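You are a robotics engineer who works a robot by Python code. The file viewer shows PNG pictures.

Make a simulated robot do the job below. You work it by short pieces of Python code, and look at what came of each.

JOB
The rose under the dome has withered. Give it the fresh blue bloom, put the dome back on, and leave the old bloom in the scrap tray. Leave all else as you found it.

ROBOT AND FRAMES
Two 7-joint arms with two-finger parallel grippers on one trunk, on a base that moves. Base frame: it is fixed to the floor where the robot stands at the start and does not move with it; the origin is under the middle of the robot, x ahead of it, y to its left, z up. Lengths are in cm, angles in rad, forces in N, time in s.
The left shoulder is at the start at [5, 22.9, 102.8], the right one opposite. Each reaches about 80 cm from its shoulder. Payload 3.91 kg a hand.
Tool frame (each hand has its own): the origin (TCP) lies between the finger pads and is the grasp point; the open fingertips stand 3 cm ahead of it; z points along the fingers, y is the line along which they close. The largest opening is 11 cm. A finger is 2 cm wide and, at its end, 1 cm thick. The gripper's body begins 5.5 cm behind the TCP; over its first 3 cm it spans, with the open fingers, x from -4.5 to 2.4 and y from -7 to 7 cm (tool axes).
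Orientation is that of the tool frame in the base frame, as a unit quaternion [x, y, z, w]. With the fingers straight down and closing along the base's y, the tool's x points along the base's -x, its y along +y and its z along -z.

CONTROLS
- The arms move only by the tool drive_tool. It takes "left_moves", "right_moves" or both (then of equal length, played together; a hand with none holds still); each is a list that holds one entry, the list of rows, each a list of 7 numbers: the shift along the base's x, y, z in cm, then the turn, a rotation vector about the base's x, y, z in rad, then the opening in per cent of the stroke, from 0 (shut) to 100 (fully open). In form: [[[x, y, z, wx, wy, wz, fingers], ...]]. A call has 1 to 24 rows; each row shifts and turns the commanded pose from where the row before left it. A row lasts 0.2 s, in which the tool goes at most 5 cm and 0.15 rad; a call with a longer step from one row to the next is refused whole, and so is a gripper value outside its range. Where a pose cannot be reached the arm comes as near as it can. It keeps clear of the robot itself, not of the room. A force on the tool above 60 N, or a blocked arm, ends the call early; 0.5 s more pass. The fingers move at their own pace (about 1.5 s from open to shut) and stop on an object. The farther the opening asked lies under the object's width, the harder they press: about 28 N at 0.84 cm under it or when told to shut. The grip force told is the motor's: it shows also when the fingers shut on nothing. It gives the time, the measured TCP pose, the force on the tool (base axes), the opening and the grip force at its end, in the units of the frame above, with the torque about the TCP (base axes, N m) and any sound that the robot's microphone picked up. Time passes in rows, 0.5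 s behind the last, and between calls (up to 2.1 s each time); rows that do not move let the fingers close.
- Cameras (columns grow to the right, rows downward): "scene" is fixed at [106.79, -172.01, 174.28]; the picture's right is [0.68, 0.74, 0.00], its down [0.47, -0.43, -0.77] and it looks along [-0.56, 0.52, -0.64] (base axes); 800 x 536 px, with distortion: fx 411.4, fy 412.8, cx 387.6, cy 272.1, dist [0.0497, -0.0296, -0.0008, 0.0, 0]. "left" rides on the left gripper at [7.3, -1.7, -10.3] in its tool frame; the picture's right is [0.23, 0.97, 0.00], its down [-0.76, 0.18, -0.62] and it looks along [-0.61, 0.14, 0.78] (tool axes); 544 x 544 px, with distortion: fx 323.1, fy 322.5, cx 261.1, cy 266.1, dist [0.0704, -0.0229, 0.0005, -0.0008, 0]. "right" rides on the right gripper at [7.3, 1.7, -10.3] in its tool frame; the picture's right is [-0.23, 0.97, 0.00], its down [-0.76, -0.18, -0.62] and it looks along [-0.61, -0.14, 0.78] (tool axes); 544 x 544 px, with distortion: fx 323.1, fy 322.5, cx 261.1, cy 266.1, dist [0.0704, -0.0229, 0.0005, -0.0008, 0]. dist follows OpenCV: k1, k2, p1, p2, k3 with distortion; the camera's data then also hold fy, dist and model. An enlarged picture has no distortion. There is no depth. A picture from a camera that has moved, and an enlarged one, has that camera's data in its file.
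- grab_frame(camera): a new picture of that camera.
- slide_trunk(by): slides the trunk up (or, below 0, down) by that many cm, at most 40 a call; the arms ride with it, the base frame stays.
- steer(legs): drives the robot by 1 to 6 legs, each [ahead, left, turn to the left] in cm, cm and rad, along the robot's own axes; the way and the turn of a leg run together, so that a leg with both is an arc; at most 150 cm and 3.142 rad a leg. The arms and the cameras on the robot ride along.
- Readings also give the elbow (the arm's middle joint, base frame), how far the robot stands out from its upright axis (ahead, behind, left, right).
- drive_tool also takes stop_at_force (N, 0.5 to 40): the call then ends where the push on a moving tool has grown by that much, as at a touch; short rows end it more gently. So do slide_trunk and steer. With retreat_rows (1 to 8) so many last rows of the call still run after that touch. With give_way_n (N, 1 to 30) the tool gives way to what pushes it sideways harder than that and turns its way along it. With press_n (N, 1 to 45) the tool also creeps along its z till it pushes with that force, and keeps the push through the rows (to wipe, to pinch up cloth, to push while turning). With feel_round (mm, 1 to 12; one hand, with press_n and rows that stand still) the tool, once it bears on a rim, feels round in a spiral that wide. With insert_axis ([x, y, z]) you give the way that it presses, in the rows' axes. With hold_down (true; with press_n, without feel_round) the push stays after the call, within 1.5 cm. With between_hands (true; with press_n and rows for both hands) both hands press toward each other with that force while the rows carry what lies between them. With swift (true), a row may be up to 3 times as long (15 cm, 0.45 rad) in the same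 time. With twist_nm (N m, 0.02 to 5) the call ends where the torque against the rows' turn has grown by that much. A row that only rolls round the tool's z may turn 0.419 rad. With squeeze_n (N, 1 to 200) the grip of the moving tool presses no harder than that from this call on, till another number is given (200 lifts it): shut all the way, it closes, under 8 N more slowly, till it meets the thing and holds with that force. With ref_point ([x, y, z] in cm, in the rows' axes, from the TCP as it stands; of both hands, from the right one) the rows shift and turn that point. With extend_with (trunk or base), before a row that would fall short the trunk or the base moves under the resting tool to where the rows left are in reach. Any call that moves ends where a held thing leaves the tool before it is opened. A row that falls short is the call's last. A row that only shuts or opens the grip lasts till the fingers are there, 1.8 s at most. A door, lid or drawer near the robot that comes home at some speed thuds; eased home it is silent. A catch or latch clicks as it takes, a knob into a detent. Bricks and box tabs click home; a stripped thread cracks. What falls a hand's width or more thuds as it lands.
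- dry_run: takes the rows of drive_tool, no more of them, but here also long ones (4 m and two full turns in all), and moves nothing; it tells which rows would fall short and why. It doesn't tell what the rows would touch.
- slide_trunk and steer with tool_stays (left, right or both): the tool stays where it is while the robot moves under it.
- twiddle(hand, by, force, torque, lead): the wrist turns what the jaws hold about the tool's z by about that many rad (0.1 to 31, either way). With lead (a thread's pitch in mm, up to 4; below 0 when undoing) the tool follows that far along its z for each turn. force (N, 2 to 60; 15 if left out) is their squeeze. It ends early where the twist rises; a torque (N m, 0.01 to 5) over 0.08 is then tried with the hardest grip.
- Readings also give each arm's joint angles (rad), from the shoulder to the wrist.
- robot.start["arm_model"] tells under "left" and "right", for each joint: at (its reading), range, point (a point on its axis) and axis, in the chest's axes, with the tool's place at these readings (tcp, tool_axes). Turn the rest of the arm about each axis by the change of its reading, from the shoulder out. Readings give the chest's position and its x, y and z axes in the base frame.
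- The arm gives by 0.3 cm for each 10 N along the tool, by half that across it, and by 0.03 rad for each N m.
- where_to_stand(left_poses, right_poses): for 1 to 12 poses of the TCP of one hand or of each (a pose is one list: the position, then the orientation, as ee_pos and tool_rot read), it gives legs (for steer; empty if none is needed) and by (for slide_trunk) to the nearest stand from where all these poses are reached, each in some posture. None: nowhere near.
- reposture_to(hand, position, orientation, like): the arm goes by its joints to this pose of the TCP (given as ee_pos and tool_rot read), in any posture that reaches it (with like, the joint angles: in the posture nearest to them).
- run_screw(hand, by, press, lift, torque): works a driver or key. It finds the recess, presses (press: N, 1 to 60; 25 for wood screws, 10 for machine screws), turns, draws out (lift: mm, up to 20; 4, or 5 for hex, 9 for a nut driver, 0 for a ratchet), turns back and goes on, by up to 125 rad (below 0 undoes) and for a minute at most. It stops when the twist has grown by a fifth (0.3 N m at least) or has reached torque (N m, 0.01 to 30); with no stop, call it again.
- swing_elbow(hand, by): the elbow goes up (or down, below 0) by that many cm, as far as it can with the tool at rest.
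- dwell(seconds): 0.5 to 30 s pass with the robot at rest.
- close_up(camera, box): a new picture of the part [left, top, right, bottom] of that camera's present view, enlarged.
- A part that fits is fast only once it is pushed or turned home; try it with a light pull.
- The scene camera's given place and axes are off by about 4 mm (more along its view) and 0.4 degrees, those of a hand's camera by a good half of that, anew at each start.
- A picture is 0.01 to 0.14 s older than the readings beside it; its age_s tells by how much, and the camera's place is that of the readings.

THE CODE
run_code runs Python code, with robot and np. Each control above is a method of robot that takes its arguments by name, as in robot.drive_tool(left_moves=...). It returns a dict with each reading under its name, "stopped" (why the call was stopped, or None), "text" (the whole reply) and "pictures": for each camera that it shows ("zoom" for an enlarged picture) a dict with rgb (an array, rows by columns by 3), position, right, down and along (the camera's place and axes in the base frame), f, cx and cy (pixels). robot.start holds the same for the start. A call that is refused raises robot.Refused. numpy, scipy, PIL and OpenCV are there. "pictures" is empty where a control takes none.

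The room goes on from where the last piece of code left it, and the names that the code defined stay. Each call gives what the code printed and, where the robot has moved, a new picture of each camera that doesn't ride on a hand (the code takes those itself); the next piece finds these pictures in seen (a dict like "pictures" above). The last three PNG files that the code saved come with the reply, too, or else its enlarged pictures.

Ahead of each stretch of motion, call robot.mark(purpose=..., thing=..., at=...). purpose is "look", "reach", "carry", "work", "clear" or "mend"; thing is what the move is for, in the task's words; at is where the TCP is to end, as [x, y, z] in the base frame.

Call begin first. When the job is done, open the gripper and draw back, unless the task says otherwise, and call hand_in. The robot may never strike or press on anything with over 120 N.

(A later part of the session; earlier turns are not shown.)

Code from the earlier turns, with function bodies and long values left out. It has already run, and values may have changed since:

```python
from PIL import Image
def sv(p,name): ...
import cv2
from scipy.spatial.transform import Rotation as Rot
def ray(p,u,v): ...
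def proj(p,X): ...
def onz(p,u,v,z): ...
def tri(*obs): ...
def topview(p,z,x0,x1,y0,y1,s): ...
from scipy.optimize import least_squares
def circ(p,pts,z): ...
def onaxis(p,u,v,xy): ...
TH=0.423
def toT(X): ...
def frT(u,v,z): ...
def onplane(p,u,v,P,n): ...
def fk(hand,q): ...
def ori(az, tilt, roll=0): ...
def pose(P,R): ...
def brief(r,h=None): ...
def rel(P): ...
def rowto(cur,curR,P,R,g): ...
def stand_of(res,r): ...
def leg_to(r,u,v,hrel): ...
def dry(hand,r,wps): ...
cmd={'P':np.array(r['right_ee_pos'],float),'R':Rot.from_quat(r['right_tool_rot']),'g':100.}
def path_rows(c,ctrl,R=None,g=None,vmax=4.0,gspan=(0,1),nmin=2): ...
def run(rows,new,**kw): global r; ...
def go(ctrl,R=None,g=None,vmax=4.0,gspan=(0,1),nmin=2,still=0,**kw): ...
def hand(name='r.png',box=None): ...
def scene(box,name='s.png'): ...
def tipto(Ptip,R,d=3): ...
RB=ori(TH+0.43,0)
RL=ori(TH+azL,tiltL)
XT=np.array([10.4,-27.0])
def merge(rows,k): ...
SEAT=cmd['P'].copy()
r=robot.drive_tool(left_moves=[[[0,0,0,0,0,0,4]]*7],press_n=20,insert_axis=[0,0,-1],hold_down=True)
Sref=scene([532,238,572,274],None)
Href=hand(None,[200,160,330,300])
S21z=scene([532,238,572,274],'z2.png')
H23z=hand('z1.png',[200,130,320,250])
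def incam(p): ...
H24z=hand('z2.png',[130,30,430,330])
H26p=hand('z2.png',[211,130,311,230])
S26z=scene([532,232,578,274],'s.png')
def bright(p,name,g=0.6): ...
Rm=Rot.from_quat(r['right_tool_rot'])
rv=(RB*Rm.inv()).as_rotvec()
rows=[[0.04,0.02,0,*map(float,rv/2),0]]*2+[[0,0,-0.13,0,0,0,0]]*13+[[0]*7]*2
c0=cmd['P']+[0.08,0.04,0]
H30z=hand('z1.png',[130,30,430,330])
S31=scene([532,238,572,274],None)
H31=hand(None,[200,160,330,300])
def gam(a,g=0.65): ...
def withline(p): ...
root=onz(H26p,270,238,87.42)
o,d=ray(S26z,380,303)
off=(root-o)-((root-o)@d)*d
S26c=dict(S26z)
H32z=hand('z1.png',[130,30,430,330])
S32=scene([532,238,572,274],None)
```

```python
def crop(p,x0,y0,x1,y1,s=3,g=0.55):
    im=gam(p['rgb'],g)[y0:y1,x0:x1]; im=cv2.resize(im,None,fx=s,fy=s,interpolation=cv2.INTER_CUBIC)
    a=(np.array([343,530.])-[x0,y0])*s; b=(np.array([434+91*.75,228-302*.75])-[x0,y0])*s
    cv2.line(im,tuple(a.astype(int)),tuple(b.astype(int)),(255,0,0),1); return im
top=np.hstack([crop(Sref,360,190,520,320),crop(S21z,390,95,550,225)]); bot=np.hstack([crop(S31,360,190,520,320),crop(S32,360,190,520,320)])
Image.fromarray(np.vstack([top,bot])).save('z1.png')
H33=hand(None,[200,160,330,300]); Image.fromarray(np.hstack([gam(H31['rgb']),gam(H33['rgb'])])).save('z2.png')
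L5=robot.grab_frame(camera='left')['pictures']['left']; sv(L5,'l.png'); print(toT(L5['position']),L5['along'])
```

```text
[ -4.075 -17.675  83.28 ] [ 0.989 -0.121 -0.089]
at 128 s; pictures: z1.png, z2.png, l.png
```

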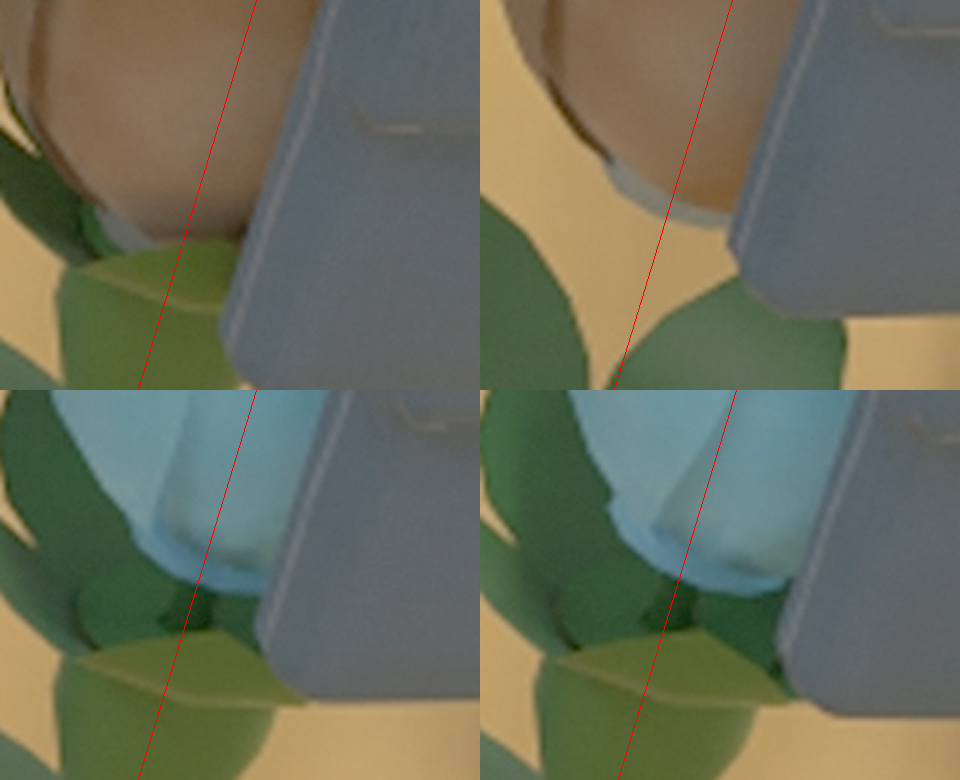

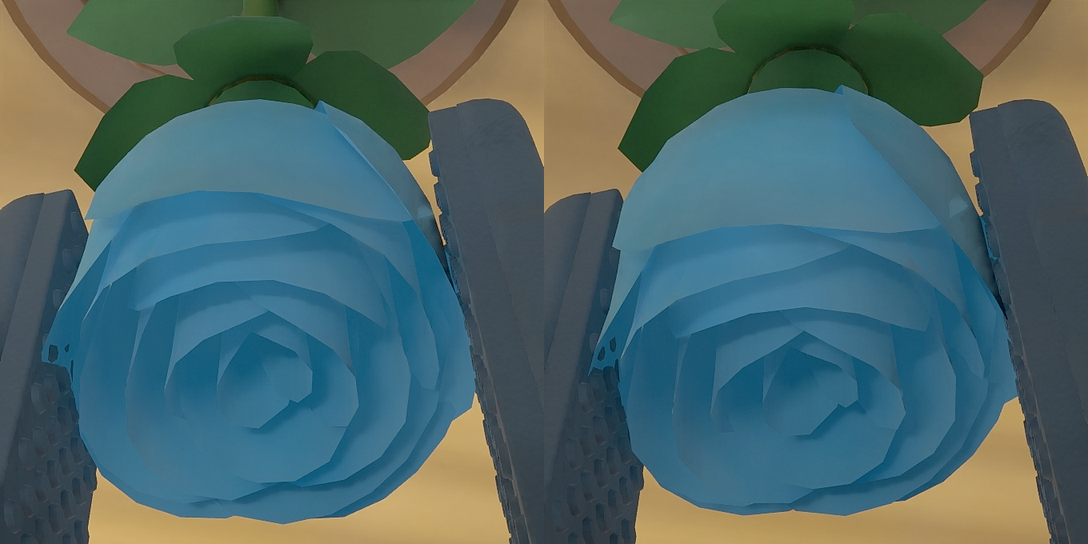

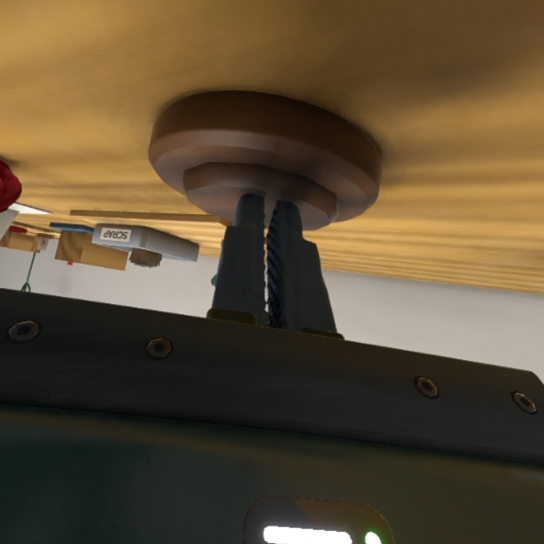

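```python
Pm=np.array(r['right_ee_pos']); Rm=Rot.from_quat(r['right_tool_rot']); dR=RB.inv()*Rm; print(dR.as_rotvec())
print('foot now',dR.apply(onz(incam(H32z),237,180,13.87)),'before',onz(incam(H30z),240,189,13.93))
H34=hand(None,[211,130,311,230]); Image.fromarray(gam(H34['rgb'])).save('z1.png')
# 3D points of the bloom from the two views on the way in, then its pose now
dz=85.67-80.82
def shifted(p,d): q=incam(p); q['position']=q['position']+d; return q
A=shifted(H23z,[0.1,0.04,-dz]); B=incam(H24z)
feat={'A':((119,176),(163,332),(85,219),(68,249)),'B':((329,84),(273,278),(321,101),(295,86)),'D':((300,341),(264,417),(299,402),(299,403)),'F':((272,247),(252,374),(267,311),(249,331))}
for k,v in feat.items():
    X,e=tri((A,*v[0]),(B,*v[1])); print(k,X,e,proj(incam(H31),X),v[2])
Image.fromarray(np.hstack([gam(H23z['rgb']),cv2.resize(gam(H24z['rgb'])[240:512,104:376],None,fx=2,fy=2,interpolation=cv2.INTER_CUBIC)])).save('z2.png')
```

```text
[-0.011  0.004  0.047]
foot now [ 0.453  0.213 13.867] before [ 0.026  0.079 13.93 ]
A [ 1.439 -1.403  0.905] [0.08, 0.08] [[ 89.833 213.967]] (85, 219)
B [1.552 1.075 2.055] [0.08, 0.08] [[323.207 102.569]] (321, 101)
D [-0.36   0.334 -0.37 ] [0.14, 0.14] [[297.807 397.176]] (299, 402)
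F [ 0.89   0.325 -0.56 ] [0.16, 0.16] [[269.448 306.751]] (267, 311)
at 128 s; pictures: z1.png, z2.png
```

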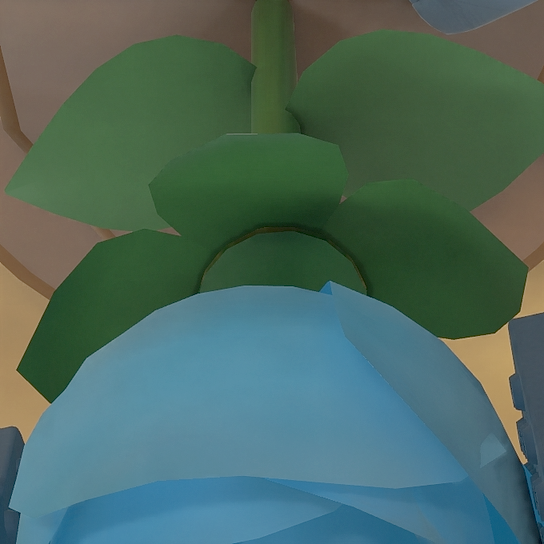

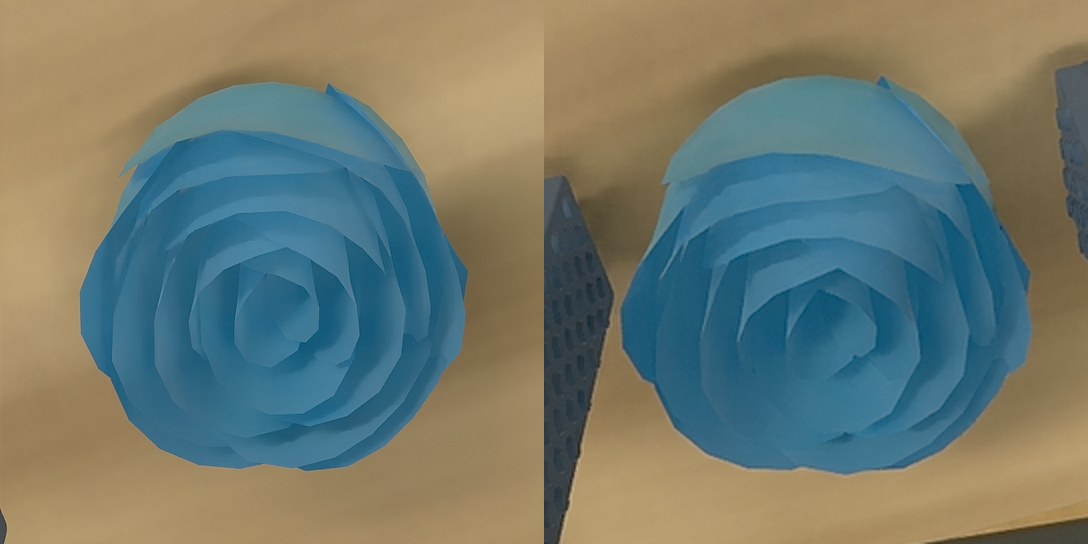

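```python
robot.mark(purpose='mend',thing='blue bloom',at=[float(x) for x in SEAT])
d=RB.apply([0.49,0.24,0])+[0,0,0.04]; rv=(RB*Rm.inv()).as_rotvec()
cmd['P']=Pm.copy(); cmd['R']=Rm
run([[*map(float,d/4),*map(float,rv/4),0]]*4+[[0]*7]*3,{'P':Pm+d,'R':RB})
def check(name='z1.png'):
    global Hc,Sc,Hw
    Hc=hand(None,[200,160,330,300]); Sc=scene([532,238,572,274],None); Hw=hand('z3.png',[130,30,430,330])
    Image.fromarray(np.hstack([gam(H31['rgb']),gam(Hc['rgb'])])).save('z1.png')
    Image.fromarray(np.hstack([withline(Sref),withline(S31),withline(Sc)])).save('z2.png')
check()
```

```text
stopped: None clock 129.4
right pos [62.3, -55.22, 92.65] T [ 10.493 -27.118  92.65 ] rot [-0.409, 0.912, 0.002, 0.007] F [6.1, 3.6, 9.3] tq [0.19, -0.01, -0.02] w 4.05 gf 25.8 elbowT [  8.569 -55.094 122.26 ]
cmd [ 62.137 -55.251  92.64 ] q [1.18, 1.604, -1.677, 2.416, -1.962, 1.236, -1.993] chest [20.96, -63.03, 122.6]
["right joints allow a turn about the tool's z of: [4.887, -0.873]"]
at 129 s; pictures: scene, z3.png, z1.png, z2.png
```

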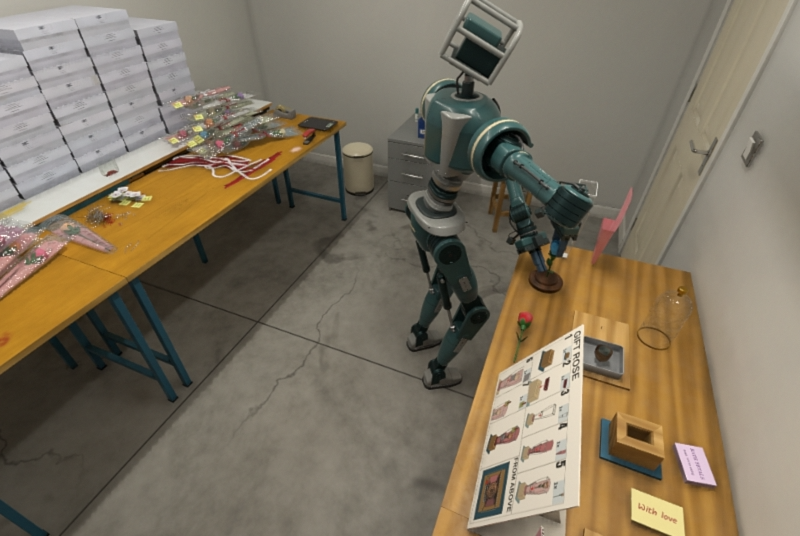

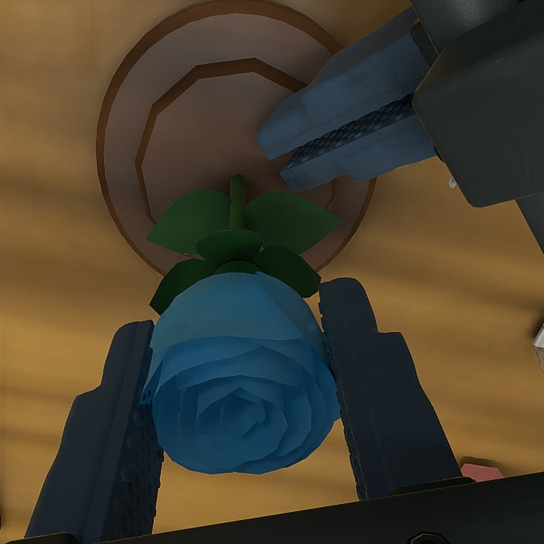

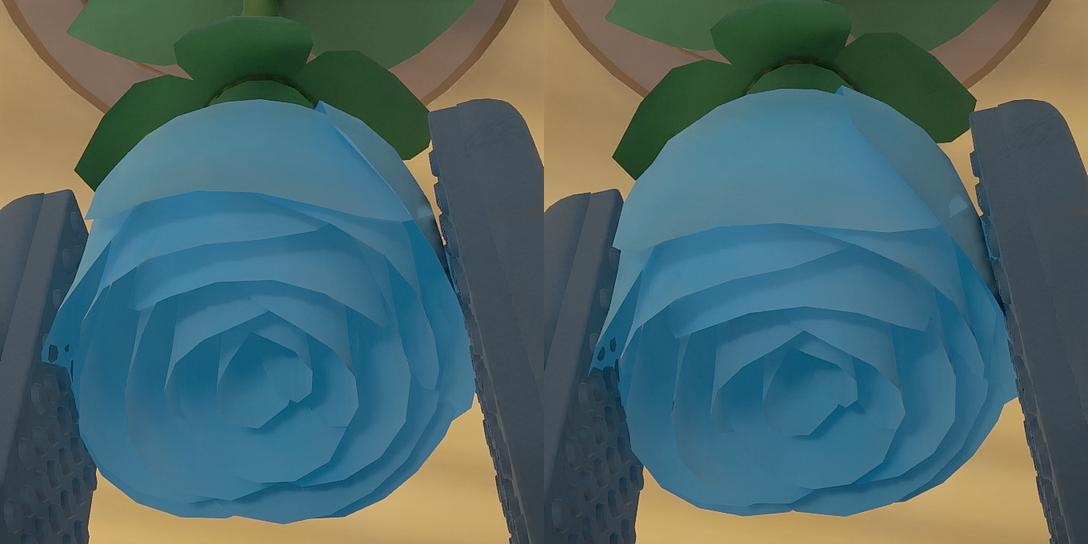

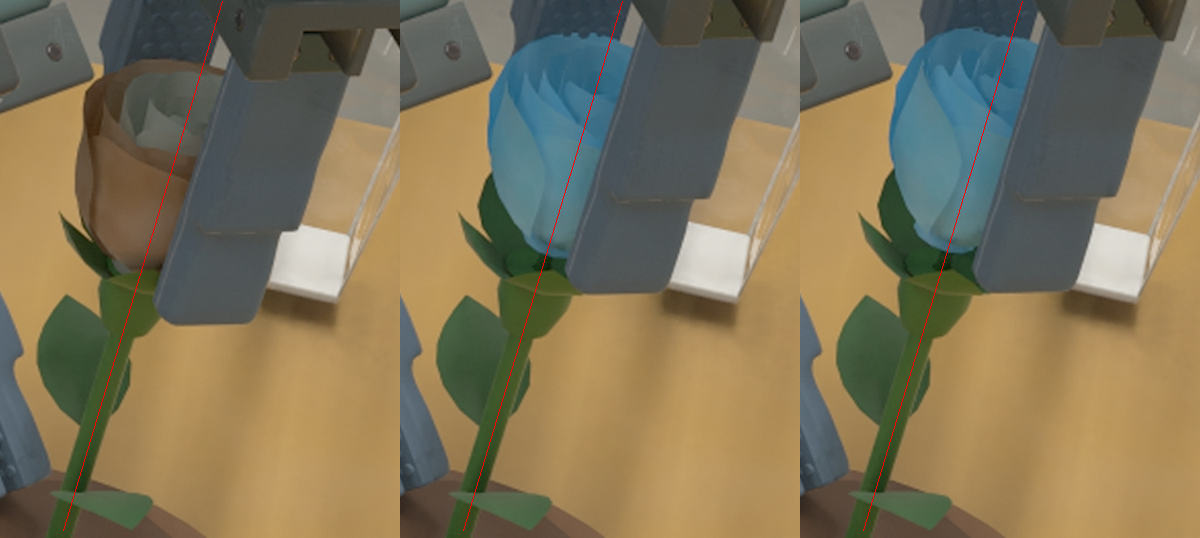

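```python
cmdL={'P':np.array(r['left_ee_pos'],float)-[0,0,0.4],'R':RL,'g':4.}
ok=None
for az2,t2 in ((-0.68,1.15),(-0.8,1.15),(-0.8,1.08),(-0.9,1.15),(-0.68,1.05)):
    R2=ori(TH+az2,t2); a2=np.array([np.cos(az2),np.sin(az2)]); b2=np.array([-a2[1],a2[0]])
    VP=frT(*(XT-9.5*a2-0.8*b2),86.8)
    rowsL,newL,QL=path_rows(cmdL,[cmdL['P']+[0,0,2.0],VP+RL.apply([0,0,2]),VP],R=R2,g=70,gspan=(0.5,1),vmax=1.8)
    t=robot.dry_run(left_moves=[rowsL])['text']; print(az2,t2,toT(VP),t[:150])
    if t.startswith('every'): ok=True; break
if ok:
    robot.mark(purpose='mend',thing='blue bloom',at=[float(x) for x in cmd['P']+[0,0,2.2]])
    run([[0.04,0.03,0.15,0,0,0,0],[0.04,0.03,0.25,0,0,0,0]]+[[0,0,z_,0,0,0,0] for z_ in (0.35,0.45,0.45,0.35,0.2)],{'P':cmd['P']+[0.08,0.06,2.2]})
    if not r['stopped'] and abs(r['right_contact_force'][2])<2:
        robot.mark(purpose='clear',thing='base of the rose',at=[float(x) for x in VP])
        r=robot.drive_tool(left_moves=[rowsL+[[0,0,0,0,0,0,70]]]); cmdL.update(newL); brief(r)
L6=robot.grab_frame(camera='left')['pictures']['left']; Image.fromarray(L6['rgb'][::-1,::-1]).save('l.png'); S35=scene([495,205,595,300])
```

```text
-0.68 1.15 [  2.51  -21.649  86.8  ] left hand would fall short: row 3, 4, 5, 6, 7 (row 3: the arm would meet the robot's body; short by 1.1 cm and 0.052 rad; another posture of the arm r
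-0.8 1.15 [  3.207 -20.742  86.8  ] every row is in reach
stopped: None clock 131.1
right pos [62.2, -55.29, 94.55] T [ 10.373 -27.14   94.55 ] rot [-0.41, 0.912, -0.003, 0.002] F [-0.1, -0.4, 0.3] tq [0.0, -0.01, 0.02] w 4.05 gf 25.6 elbowT [  7.833 -55.804 122.29 ]
cmd [ 62.217 -55.191  94.84 ] q [1.21, 1.628, -1.632, 2.445, -1.892, 1.293, -2.012] chest [20.97, -63.06, 122.59]
["right joints allow a turn about the tool's z of: [4.887, -0.873]"]
stopped: None clock 132.9
left pos [53.17, -52.13, 86.24] T [  3.436 -20.552  86.24 ] rot [0.158, 0.823, -0.104, 0.536] F [0.2, -0.1, 0.1] tq [-0.01, -0.01, -0.01] w 7.7 gf 0.0 elbowT [-27.294  15.084  97.27 ]
right pos [62.26, -55.43, 94.55] T [ 10.37  -27.293  94.55 ] rot [-0.41, 0.912, -0.003, 0.001] F [-1.1, 0.2, 0.3] tq [-0.01, 0.0, 0.03] w 4.05 gf 25.4 elbowT [  7.816 -55.599 122.52 ]
at 133 s; pictures: scene, l.png, s.png
```

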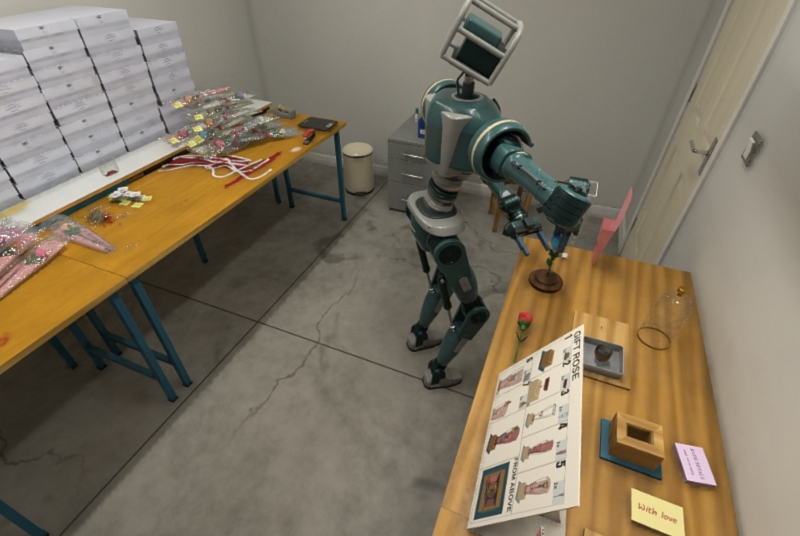

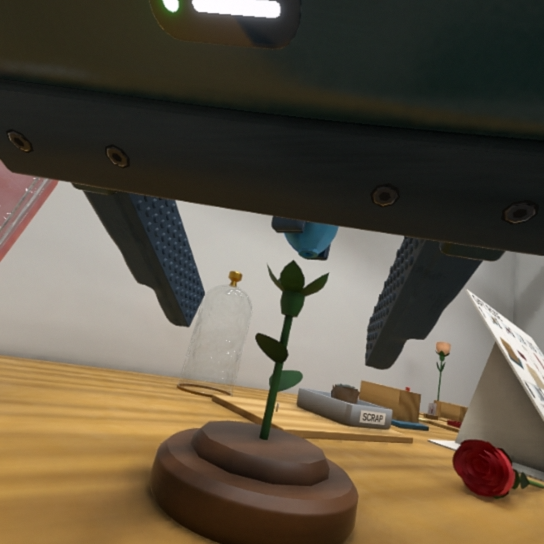

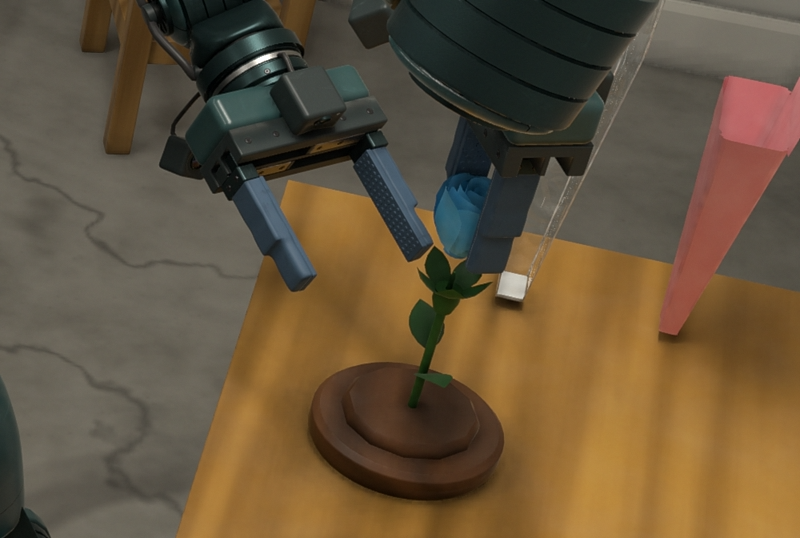

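```python
def left(box,name=None,g=0.5):
    p=robot.close_up(camera='left',box=box)['pictures']['zoom']
    if name: Image.fromarray(gam(p['rgb'],g)[::-1,::-1]).save(name)
    return p
Lz=left([190,220,300,330]); Lzz=left([205,275,260,330])
Image.fromarray(np.hstack([gam(Lz['rgb'],.5)[::-1,::-1],gam(Lzz['rgb'],.5)[::-1,::-1]])).save('z1.png')
S36=scene([532,238,572,274],None); Image.fromarray(np.hstack([withline(S21z),withline(S36)])).save('z2.png')
H36=hand(None,[211,130,311,230]); H36c=hand(None,[200,160,330,300]); Image.fromarray(np.hstack([gam(H36['rgb']),gam(H36c['rgb'])])).save('z3.png')
```

```text
at 133 s; pictures: z1.png, z2.png, z3.png
```

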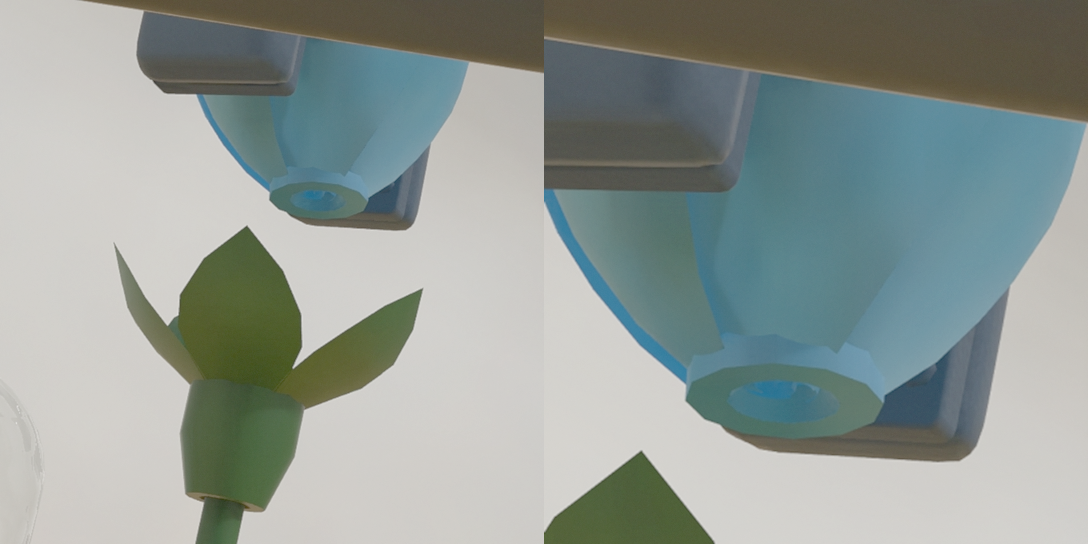

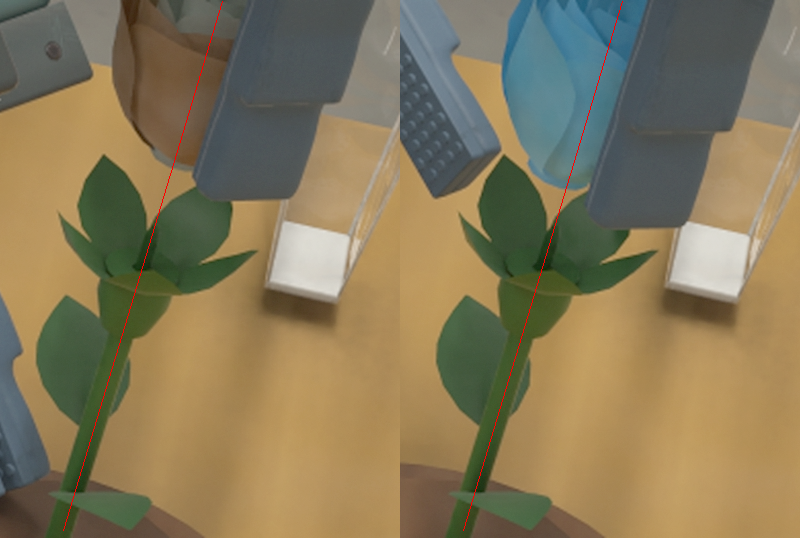

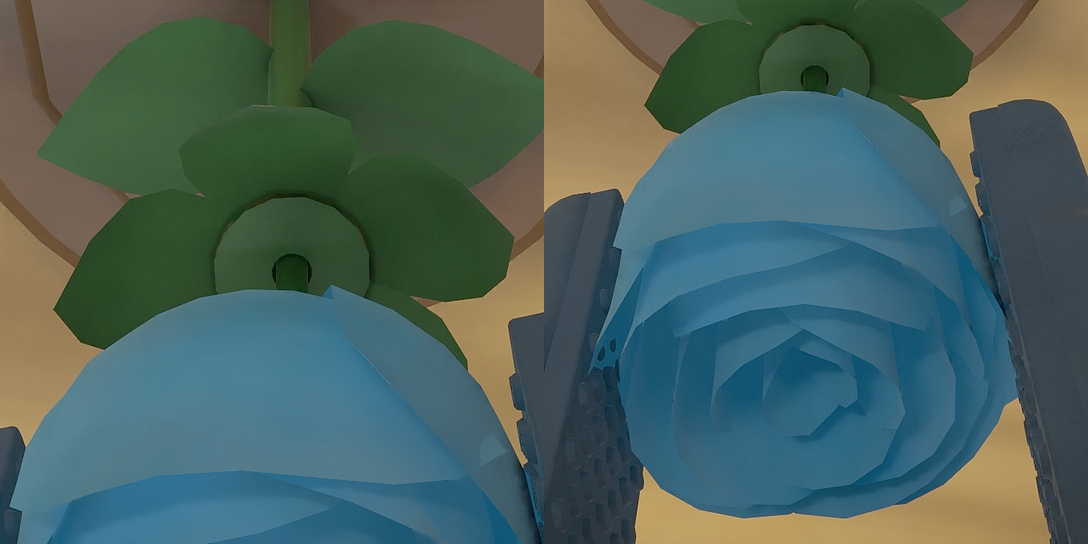

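```python
im=gam(Lzz['rgb'],.5)[::-1,::-1][320:460,125:365]; im=cv2.resize(im,None,fx=4,fy=4,interpolation=cv2.INTER_CUBIC)
im=np.clip((im.astype(float)-im.mean((0,1)))*2+128,0,255).astype(np.uint8)
Image.fromarray(im).save('z1.png'); print(Lzz['f'],toT(Lzz['position']),Lz['f'])
print(onz(incam(H36),292,272,7.13))
```

```text
3199.2 [ -6.659 -13.014  83.73 ] 1598.5
[-0.263  0.144  7.13 ]
at 133 s; pictures: z1.png
```

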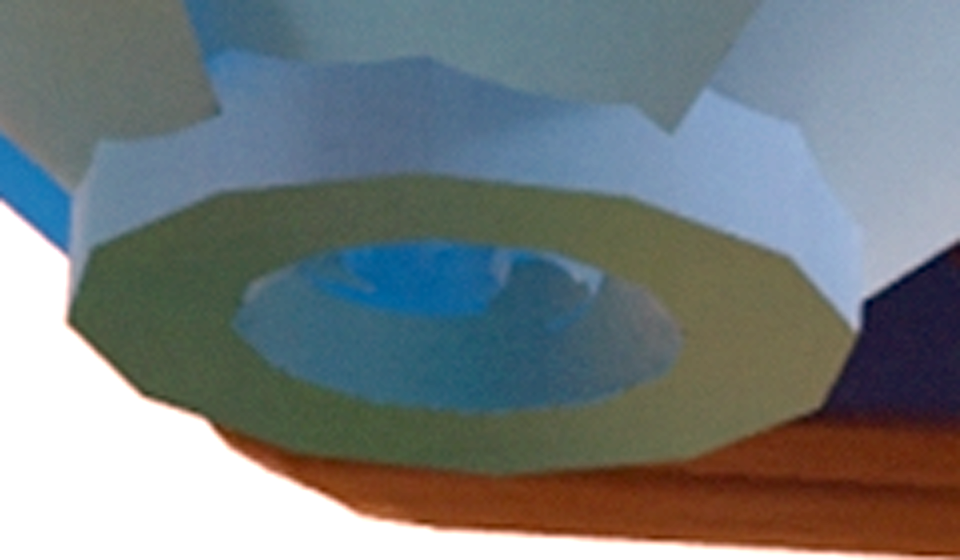

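```python
V12=np.array([(68,322),(92,248),(222,195),(418,174),(628,197),(788,256),(857,333),(822,408),(692,457),(500,475),(300,454),(143,397)],float)
uv=543-((V12+0.5)/4-0.5+[125,320])
pegw=frT(10.55,-27.05,87.42)
def unflip(u,v): return 543-u,543-v
# stem as the left camera sees it
foot=onaxis(L6,*unflip(264,436),pegw[:2]); cal=onaxis(Lz,*unflip(226,502),pegw[:2]); print(foot,cal)
dist=np.linalg.norm(pegw[:2]-Lzz['position'][:2])-0.25
def model(a):
    o,d=ray(Lzz,a[0],a[1]); C=o+d*dist/np.linalg.norm(d[:2]); Rr=Rot.from_rotvec([a[2],a[3],0])
    ang=a[4]+sg*np.arange(12)*np.pi/6
    return C,Rr,C+Rr.apply(np.stack([np.cos(ang),np.sin(ang),0*ang],1)*a[5])
best=[]
for sg in (1,-1):
    for a0 in np.arange(0,6.28,1.0):
        s=least_squares(lambda a:(proj(Lzz,model(a)[2])-uv).ravel(),[*uv.mean(0),0,0,a0,0.65]); C,Rr,_=model(s.x); best.append((s.cost,sg,C,Rr.apply([0,0,-1]),s.x[5]))
best=[b for b in best if b[3][2]<-0.9]; b=min(best,key=lambda b:b[0]); print(b)
Pm=np.array(r['right_ee_pos']); Rm=Rot.from_quat(r['right_tool_rot'])
print('bloom axis in tool',Rm.inv().apply(b[3]),'collar - stem (tool axes)',RB.inv().apply(b[2]-cal[0]))
```

```text
(array([ 62.21 , -55.531,  78.963]), np.float64(0.41194599486820344)) (array([ 62.216, -55.511,  86.671]), np.float64(0.3912719574235283))
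(np.float64(1.2311342869882662), 1, array([ 61.865, -55.831,  91.184]), array([-0.091, -0.103, -0.991]), np.float64(-0.7171553404992017))
bloom axis in tool [0.137 0.006 0.991] collar - stem (tool axes) [ 0.472  0.055 -4.513]
at 133 s; pictures: none, as the robot has not moved
```

```python
axw=b[3]; rv=np.cross(axw,[0,0,-1]); rv=rv/np.linalg.norm(rv)*np.arcsin(np.linalg.norm(rv))
COL=np.array([0.3,0.03,4.45])
colw=Pm+Rm.apply(COL); tgt=colw-Rm.apply([0.45,-0.13,0])
for yaw in (0.0,0.2,0.35):
    Rn=Rot.from_rotvec([0,0,yaw])*Rot.from_rotvec(rv)*Rm; Pn=tgt-Rn.apply(COL)
    c_={'P':Pm,'R':Rm,'g':0.}
    rows,new,Q=path_rows(c_,[Pn],R=Rn,nmin=5)
    t=robot.dry_run(right_moves=[rows+[[0,0,-1.5,0,0,0,0],[0,0,-2,0,0,0,0]]])['text']; print(yaw,t[:200])
    if t.startswith('every'): break
if t.startswith('every'):
    robot.mark(purpose='mend',thing='blue bloom',at=[float(x) for x in Pn-[0,0,2.55]])
    run(rows+[[0]*7],new)
def views():
    global Lz,S36,H36
    Lz=left([190,220,300,330]); Image.fromarray(gam(Lz['rgb'],.5)[::-1,::-1]).save('z1.png')
    S36=scene([532,238,572,274],None); Image.fromarray(crop(S36,350,110,550,350,s=3)).save('z2.png')
    H36=hand(None,[211,130,311,230]); H36c=hand(None,[200,160,330,300]); Image.fromarray(np.hstack([gam(H36['rgb']),gam(H36c['rgb'])])).save('z3.png')
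views()
```

```text
0.0 every row is in reach
stopped: None clock 134.5
right pos [62.26, -55.19, 94.39] T [ 10.469 -27.074  94.39 ] rot [-0.411, 0.909, 0.021, 0.057] F [0.4, -0.6, -1.1] tq [-0.02, -0.02, -0.01] w 4.05 gf 25.4 elbowT [  7.068 -56.139 122.81 ]
cmd [ 62.055 -55.468  94.548] q [1.182, 1.667, -1.653, 2.512, -2.059, 1.234, -1.944] chest [21.04, -63.05, 122.62]
["right joints allow a turn about the tool's z of: [0.0, 0.0]"]
at 134 s; pictures: scene, z1.png, z2.png, z3.png
```

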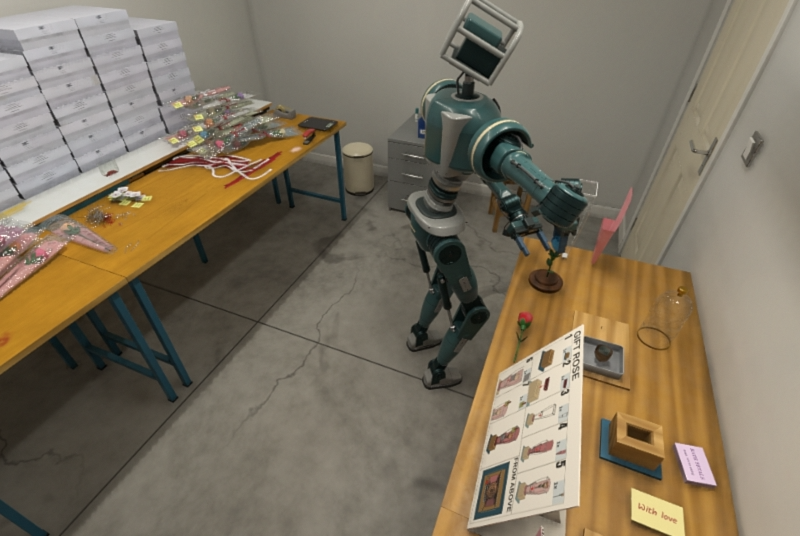

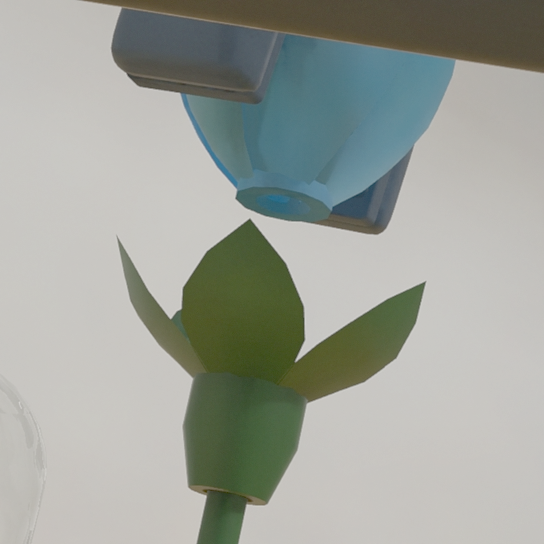

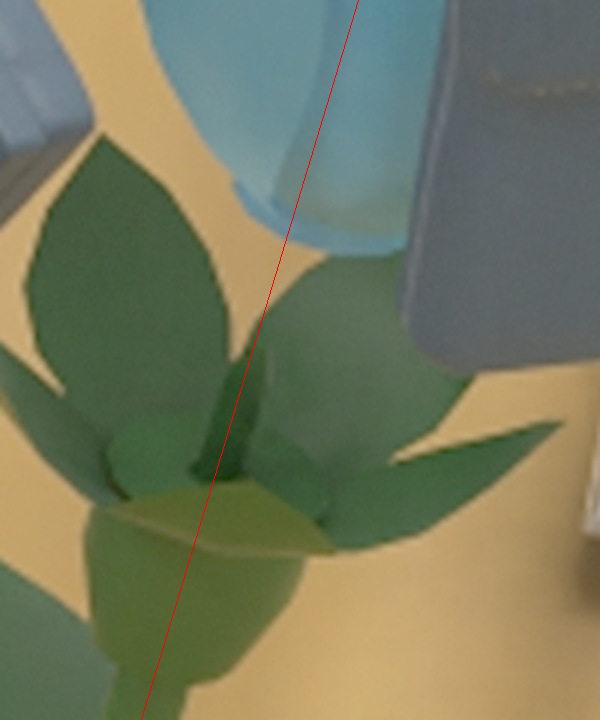

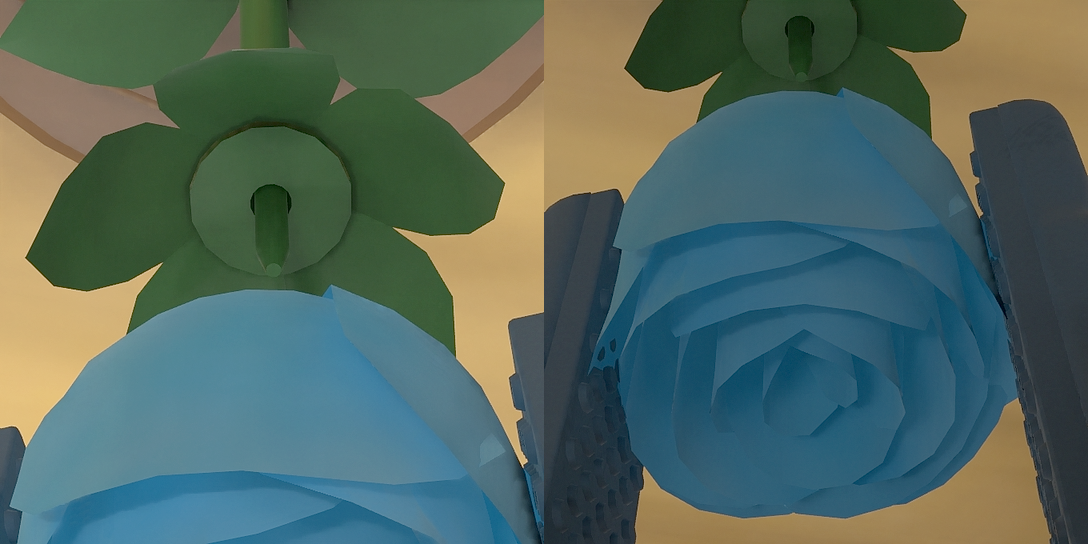

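```python
print(onz(incam(H36),271,202,6.95),onz(incam(H36),273,270,5.9))
robot.mark(purpose='work',thing='blue bloom',at=[float(x) for x in Pn-[0,0,2.55]])
go([cmd['P']+RB.apply([-0.14,0.11,0])-[0,0,1.15]],vmax=0.45,still=2)
views()
```

```text
[0.591 0.119 6.95 ] [0.332 0.079 5.9  ]
stopped: None clock 136.4
right pos [62.03, -55.07, 93.33] T [ 10.309 -26.87   93.33 ] rot [-0.413, 0.909, 0.021, 0.056] F [0.7, -0.9, 0.4] tq [0.01, -0.01, 0.04] w 4.05 gf 26.0 elbowT [  7.507 -55.942 122.47 ]
cmd [ 62.064 -55.29   93.398] q [1.157, 1.641, -1.672, 2.499, -2.103, 1.213, -1.916] chest [21.04, -63.05, 122.62]
["right joints allow a turn about the tool's z of: [4.887, -1.047]"]
at 136 s; pictures: scene, z1.png, z2.png, z3.png
```

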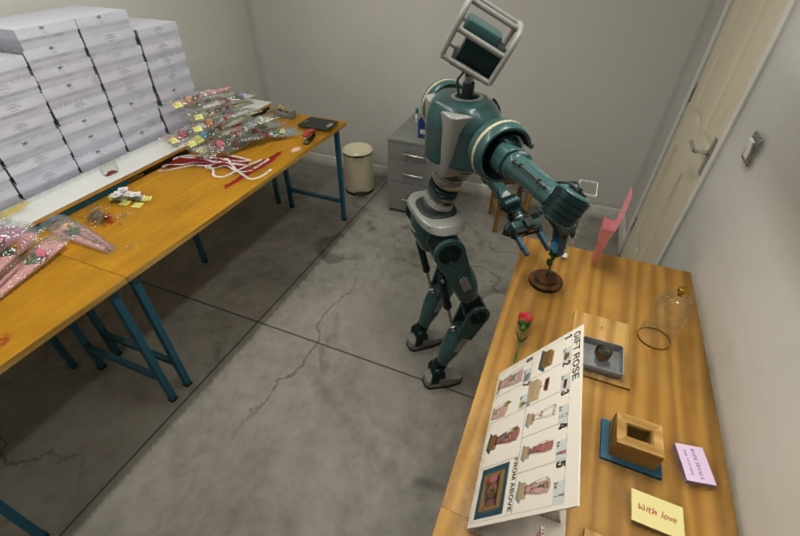

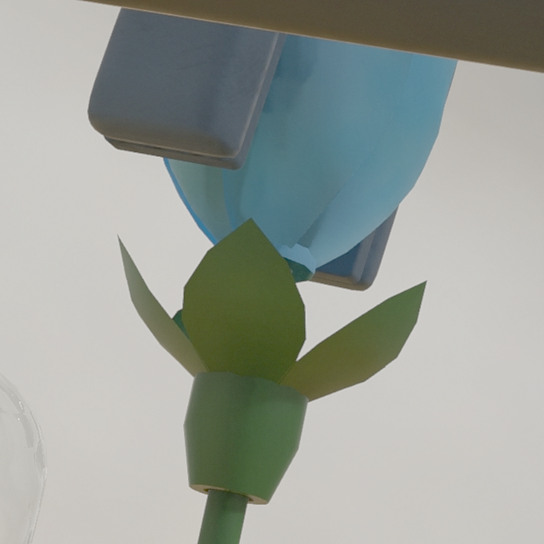

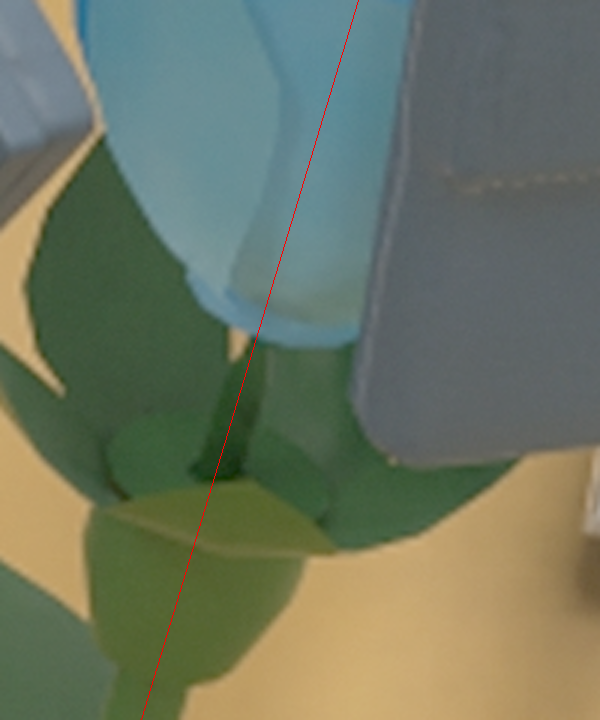

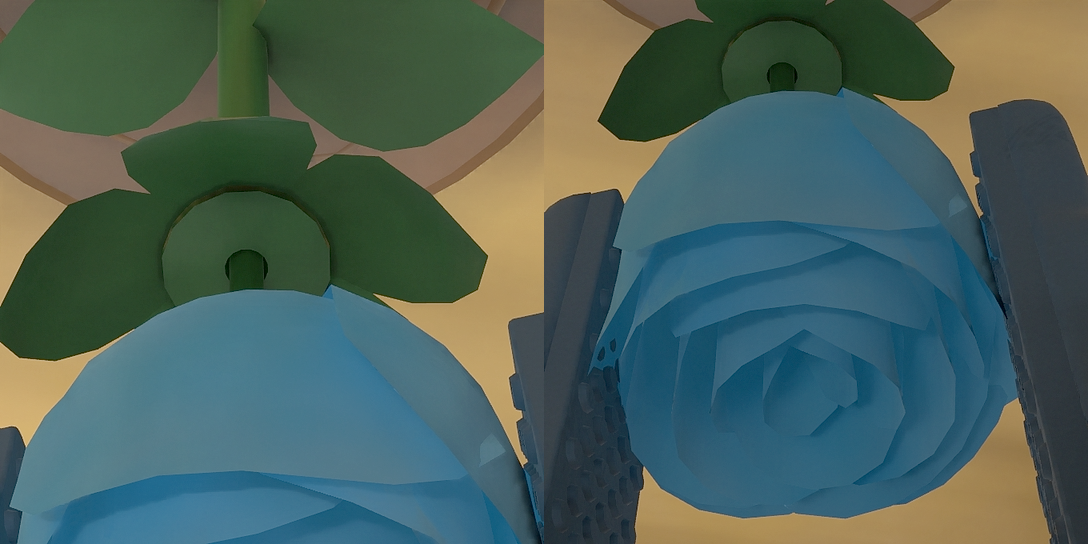

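```python
robot.mark(purpose='work',thing='blue bloom',at=[62.1,-55.15,92.0])
d=RB.apply([0.05,-0.09,0])
rows=[[float(d[0]/2),float(d[1]/2),-0.1,0,0,0,0]]*2+[[0,0,-0.1,0,0,0,0]]*11+[[0]*7]*4
run(rows,{'P':cmd['P']+d-[0,0,1.3]},stop_at_force=38)
views()
```

```text
stopped: None clock 140.0
right pos [62.04, -55.08, 92.73] T [ 10.314 -26.883  92.73 ] rot [-0.413, 0.909, 0.017, 0.059] F [-0.4, -1.0, 14.3] tq [-0.28, -0.13, 0.0] w 4.09 gf 25.3 elbowT [  8.032 -55.532 122.55 ]
cmd [ 62.099 -55.387  92.098] q [1.14, 1.625, -1.682, 2.489, -2.131, 1.208, -1.902] chest [20.81, -63.11, 122.68]
["right joints allow a turn about the tool's z of: [4.887, -1.047]"]
at 140 s; pictures: scene, z1.png, z2.png, z3.png
```

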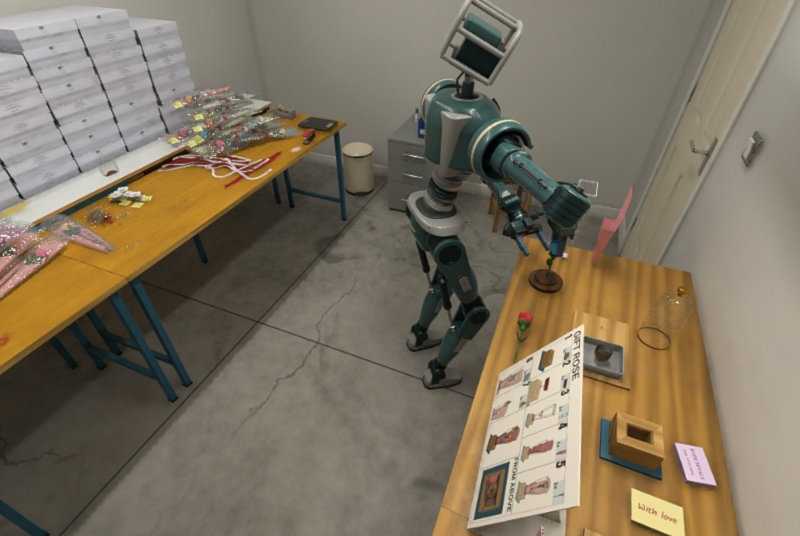

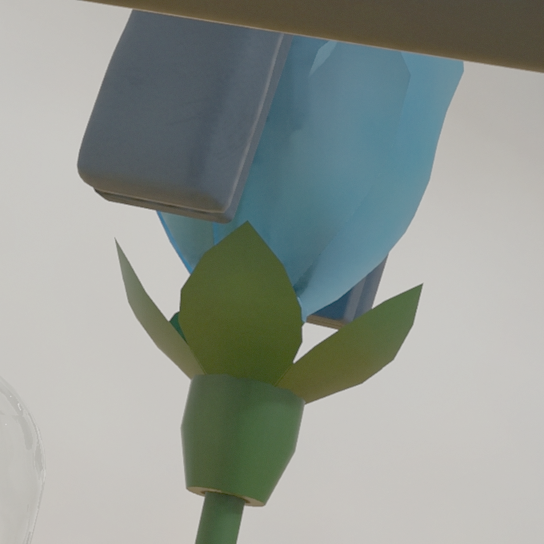

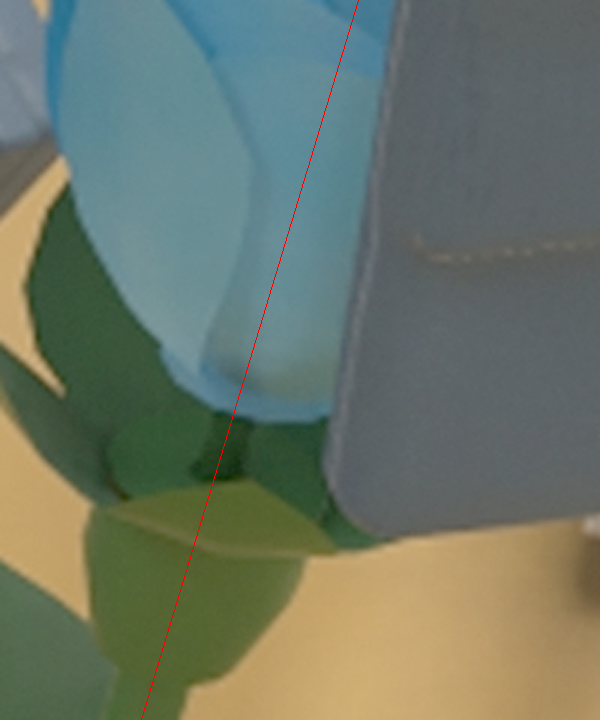

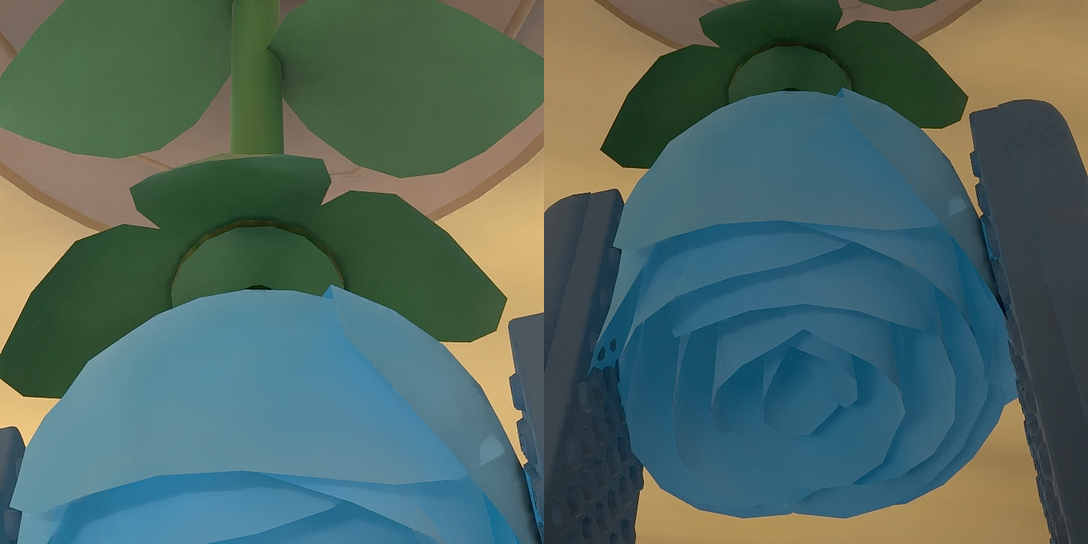

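```python
robot.mark(purpose='mend',thing='blue bloom',at=[62.1,-55.15,93.6])
d=RB.apply([0.03,-0.03,0])
run([[float(d[0]/3),float(d[1]/3),0.19,0,0,0,0]]*3+[[0]*7]*3,{'P':cmd['P']+d+[0,0,0.57]})
views()
```

```text
stopped: None clock 141.3
right pos [62.08, -55.1, 92.75] T [ 10.342 -26.918  92.75 ] rot [-0.413, 0.909, 0.021, 0.057] F [-1.6, 1.3, 2.6] tq [-0.05, 0.0, -0.02] w 4.09 gf 25.7 elbowT [  7.47  -56.025 122.6  ]
cmd [ 62.102 -55.429  92.668] q [1.14, 1.635, -1.681, 2.489, -2.124, 1.196, -1.913] chest [20.98, -62.98, 122.72]
["right joints allow a turn about the tool's z of: [4.887, -1.047]"]
at 141 s; pictures: scene, z1.png, z2.png, z3.png
```

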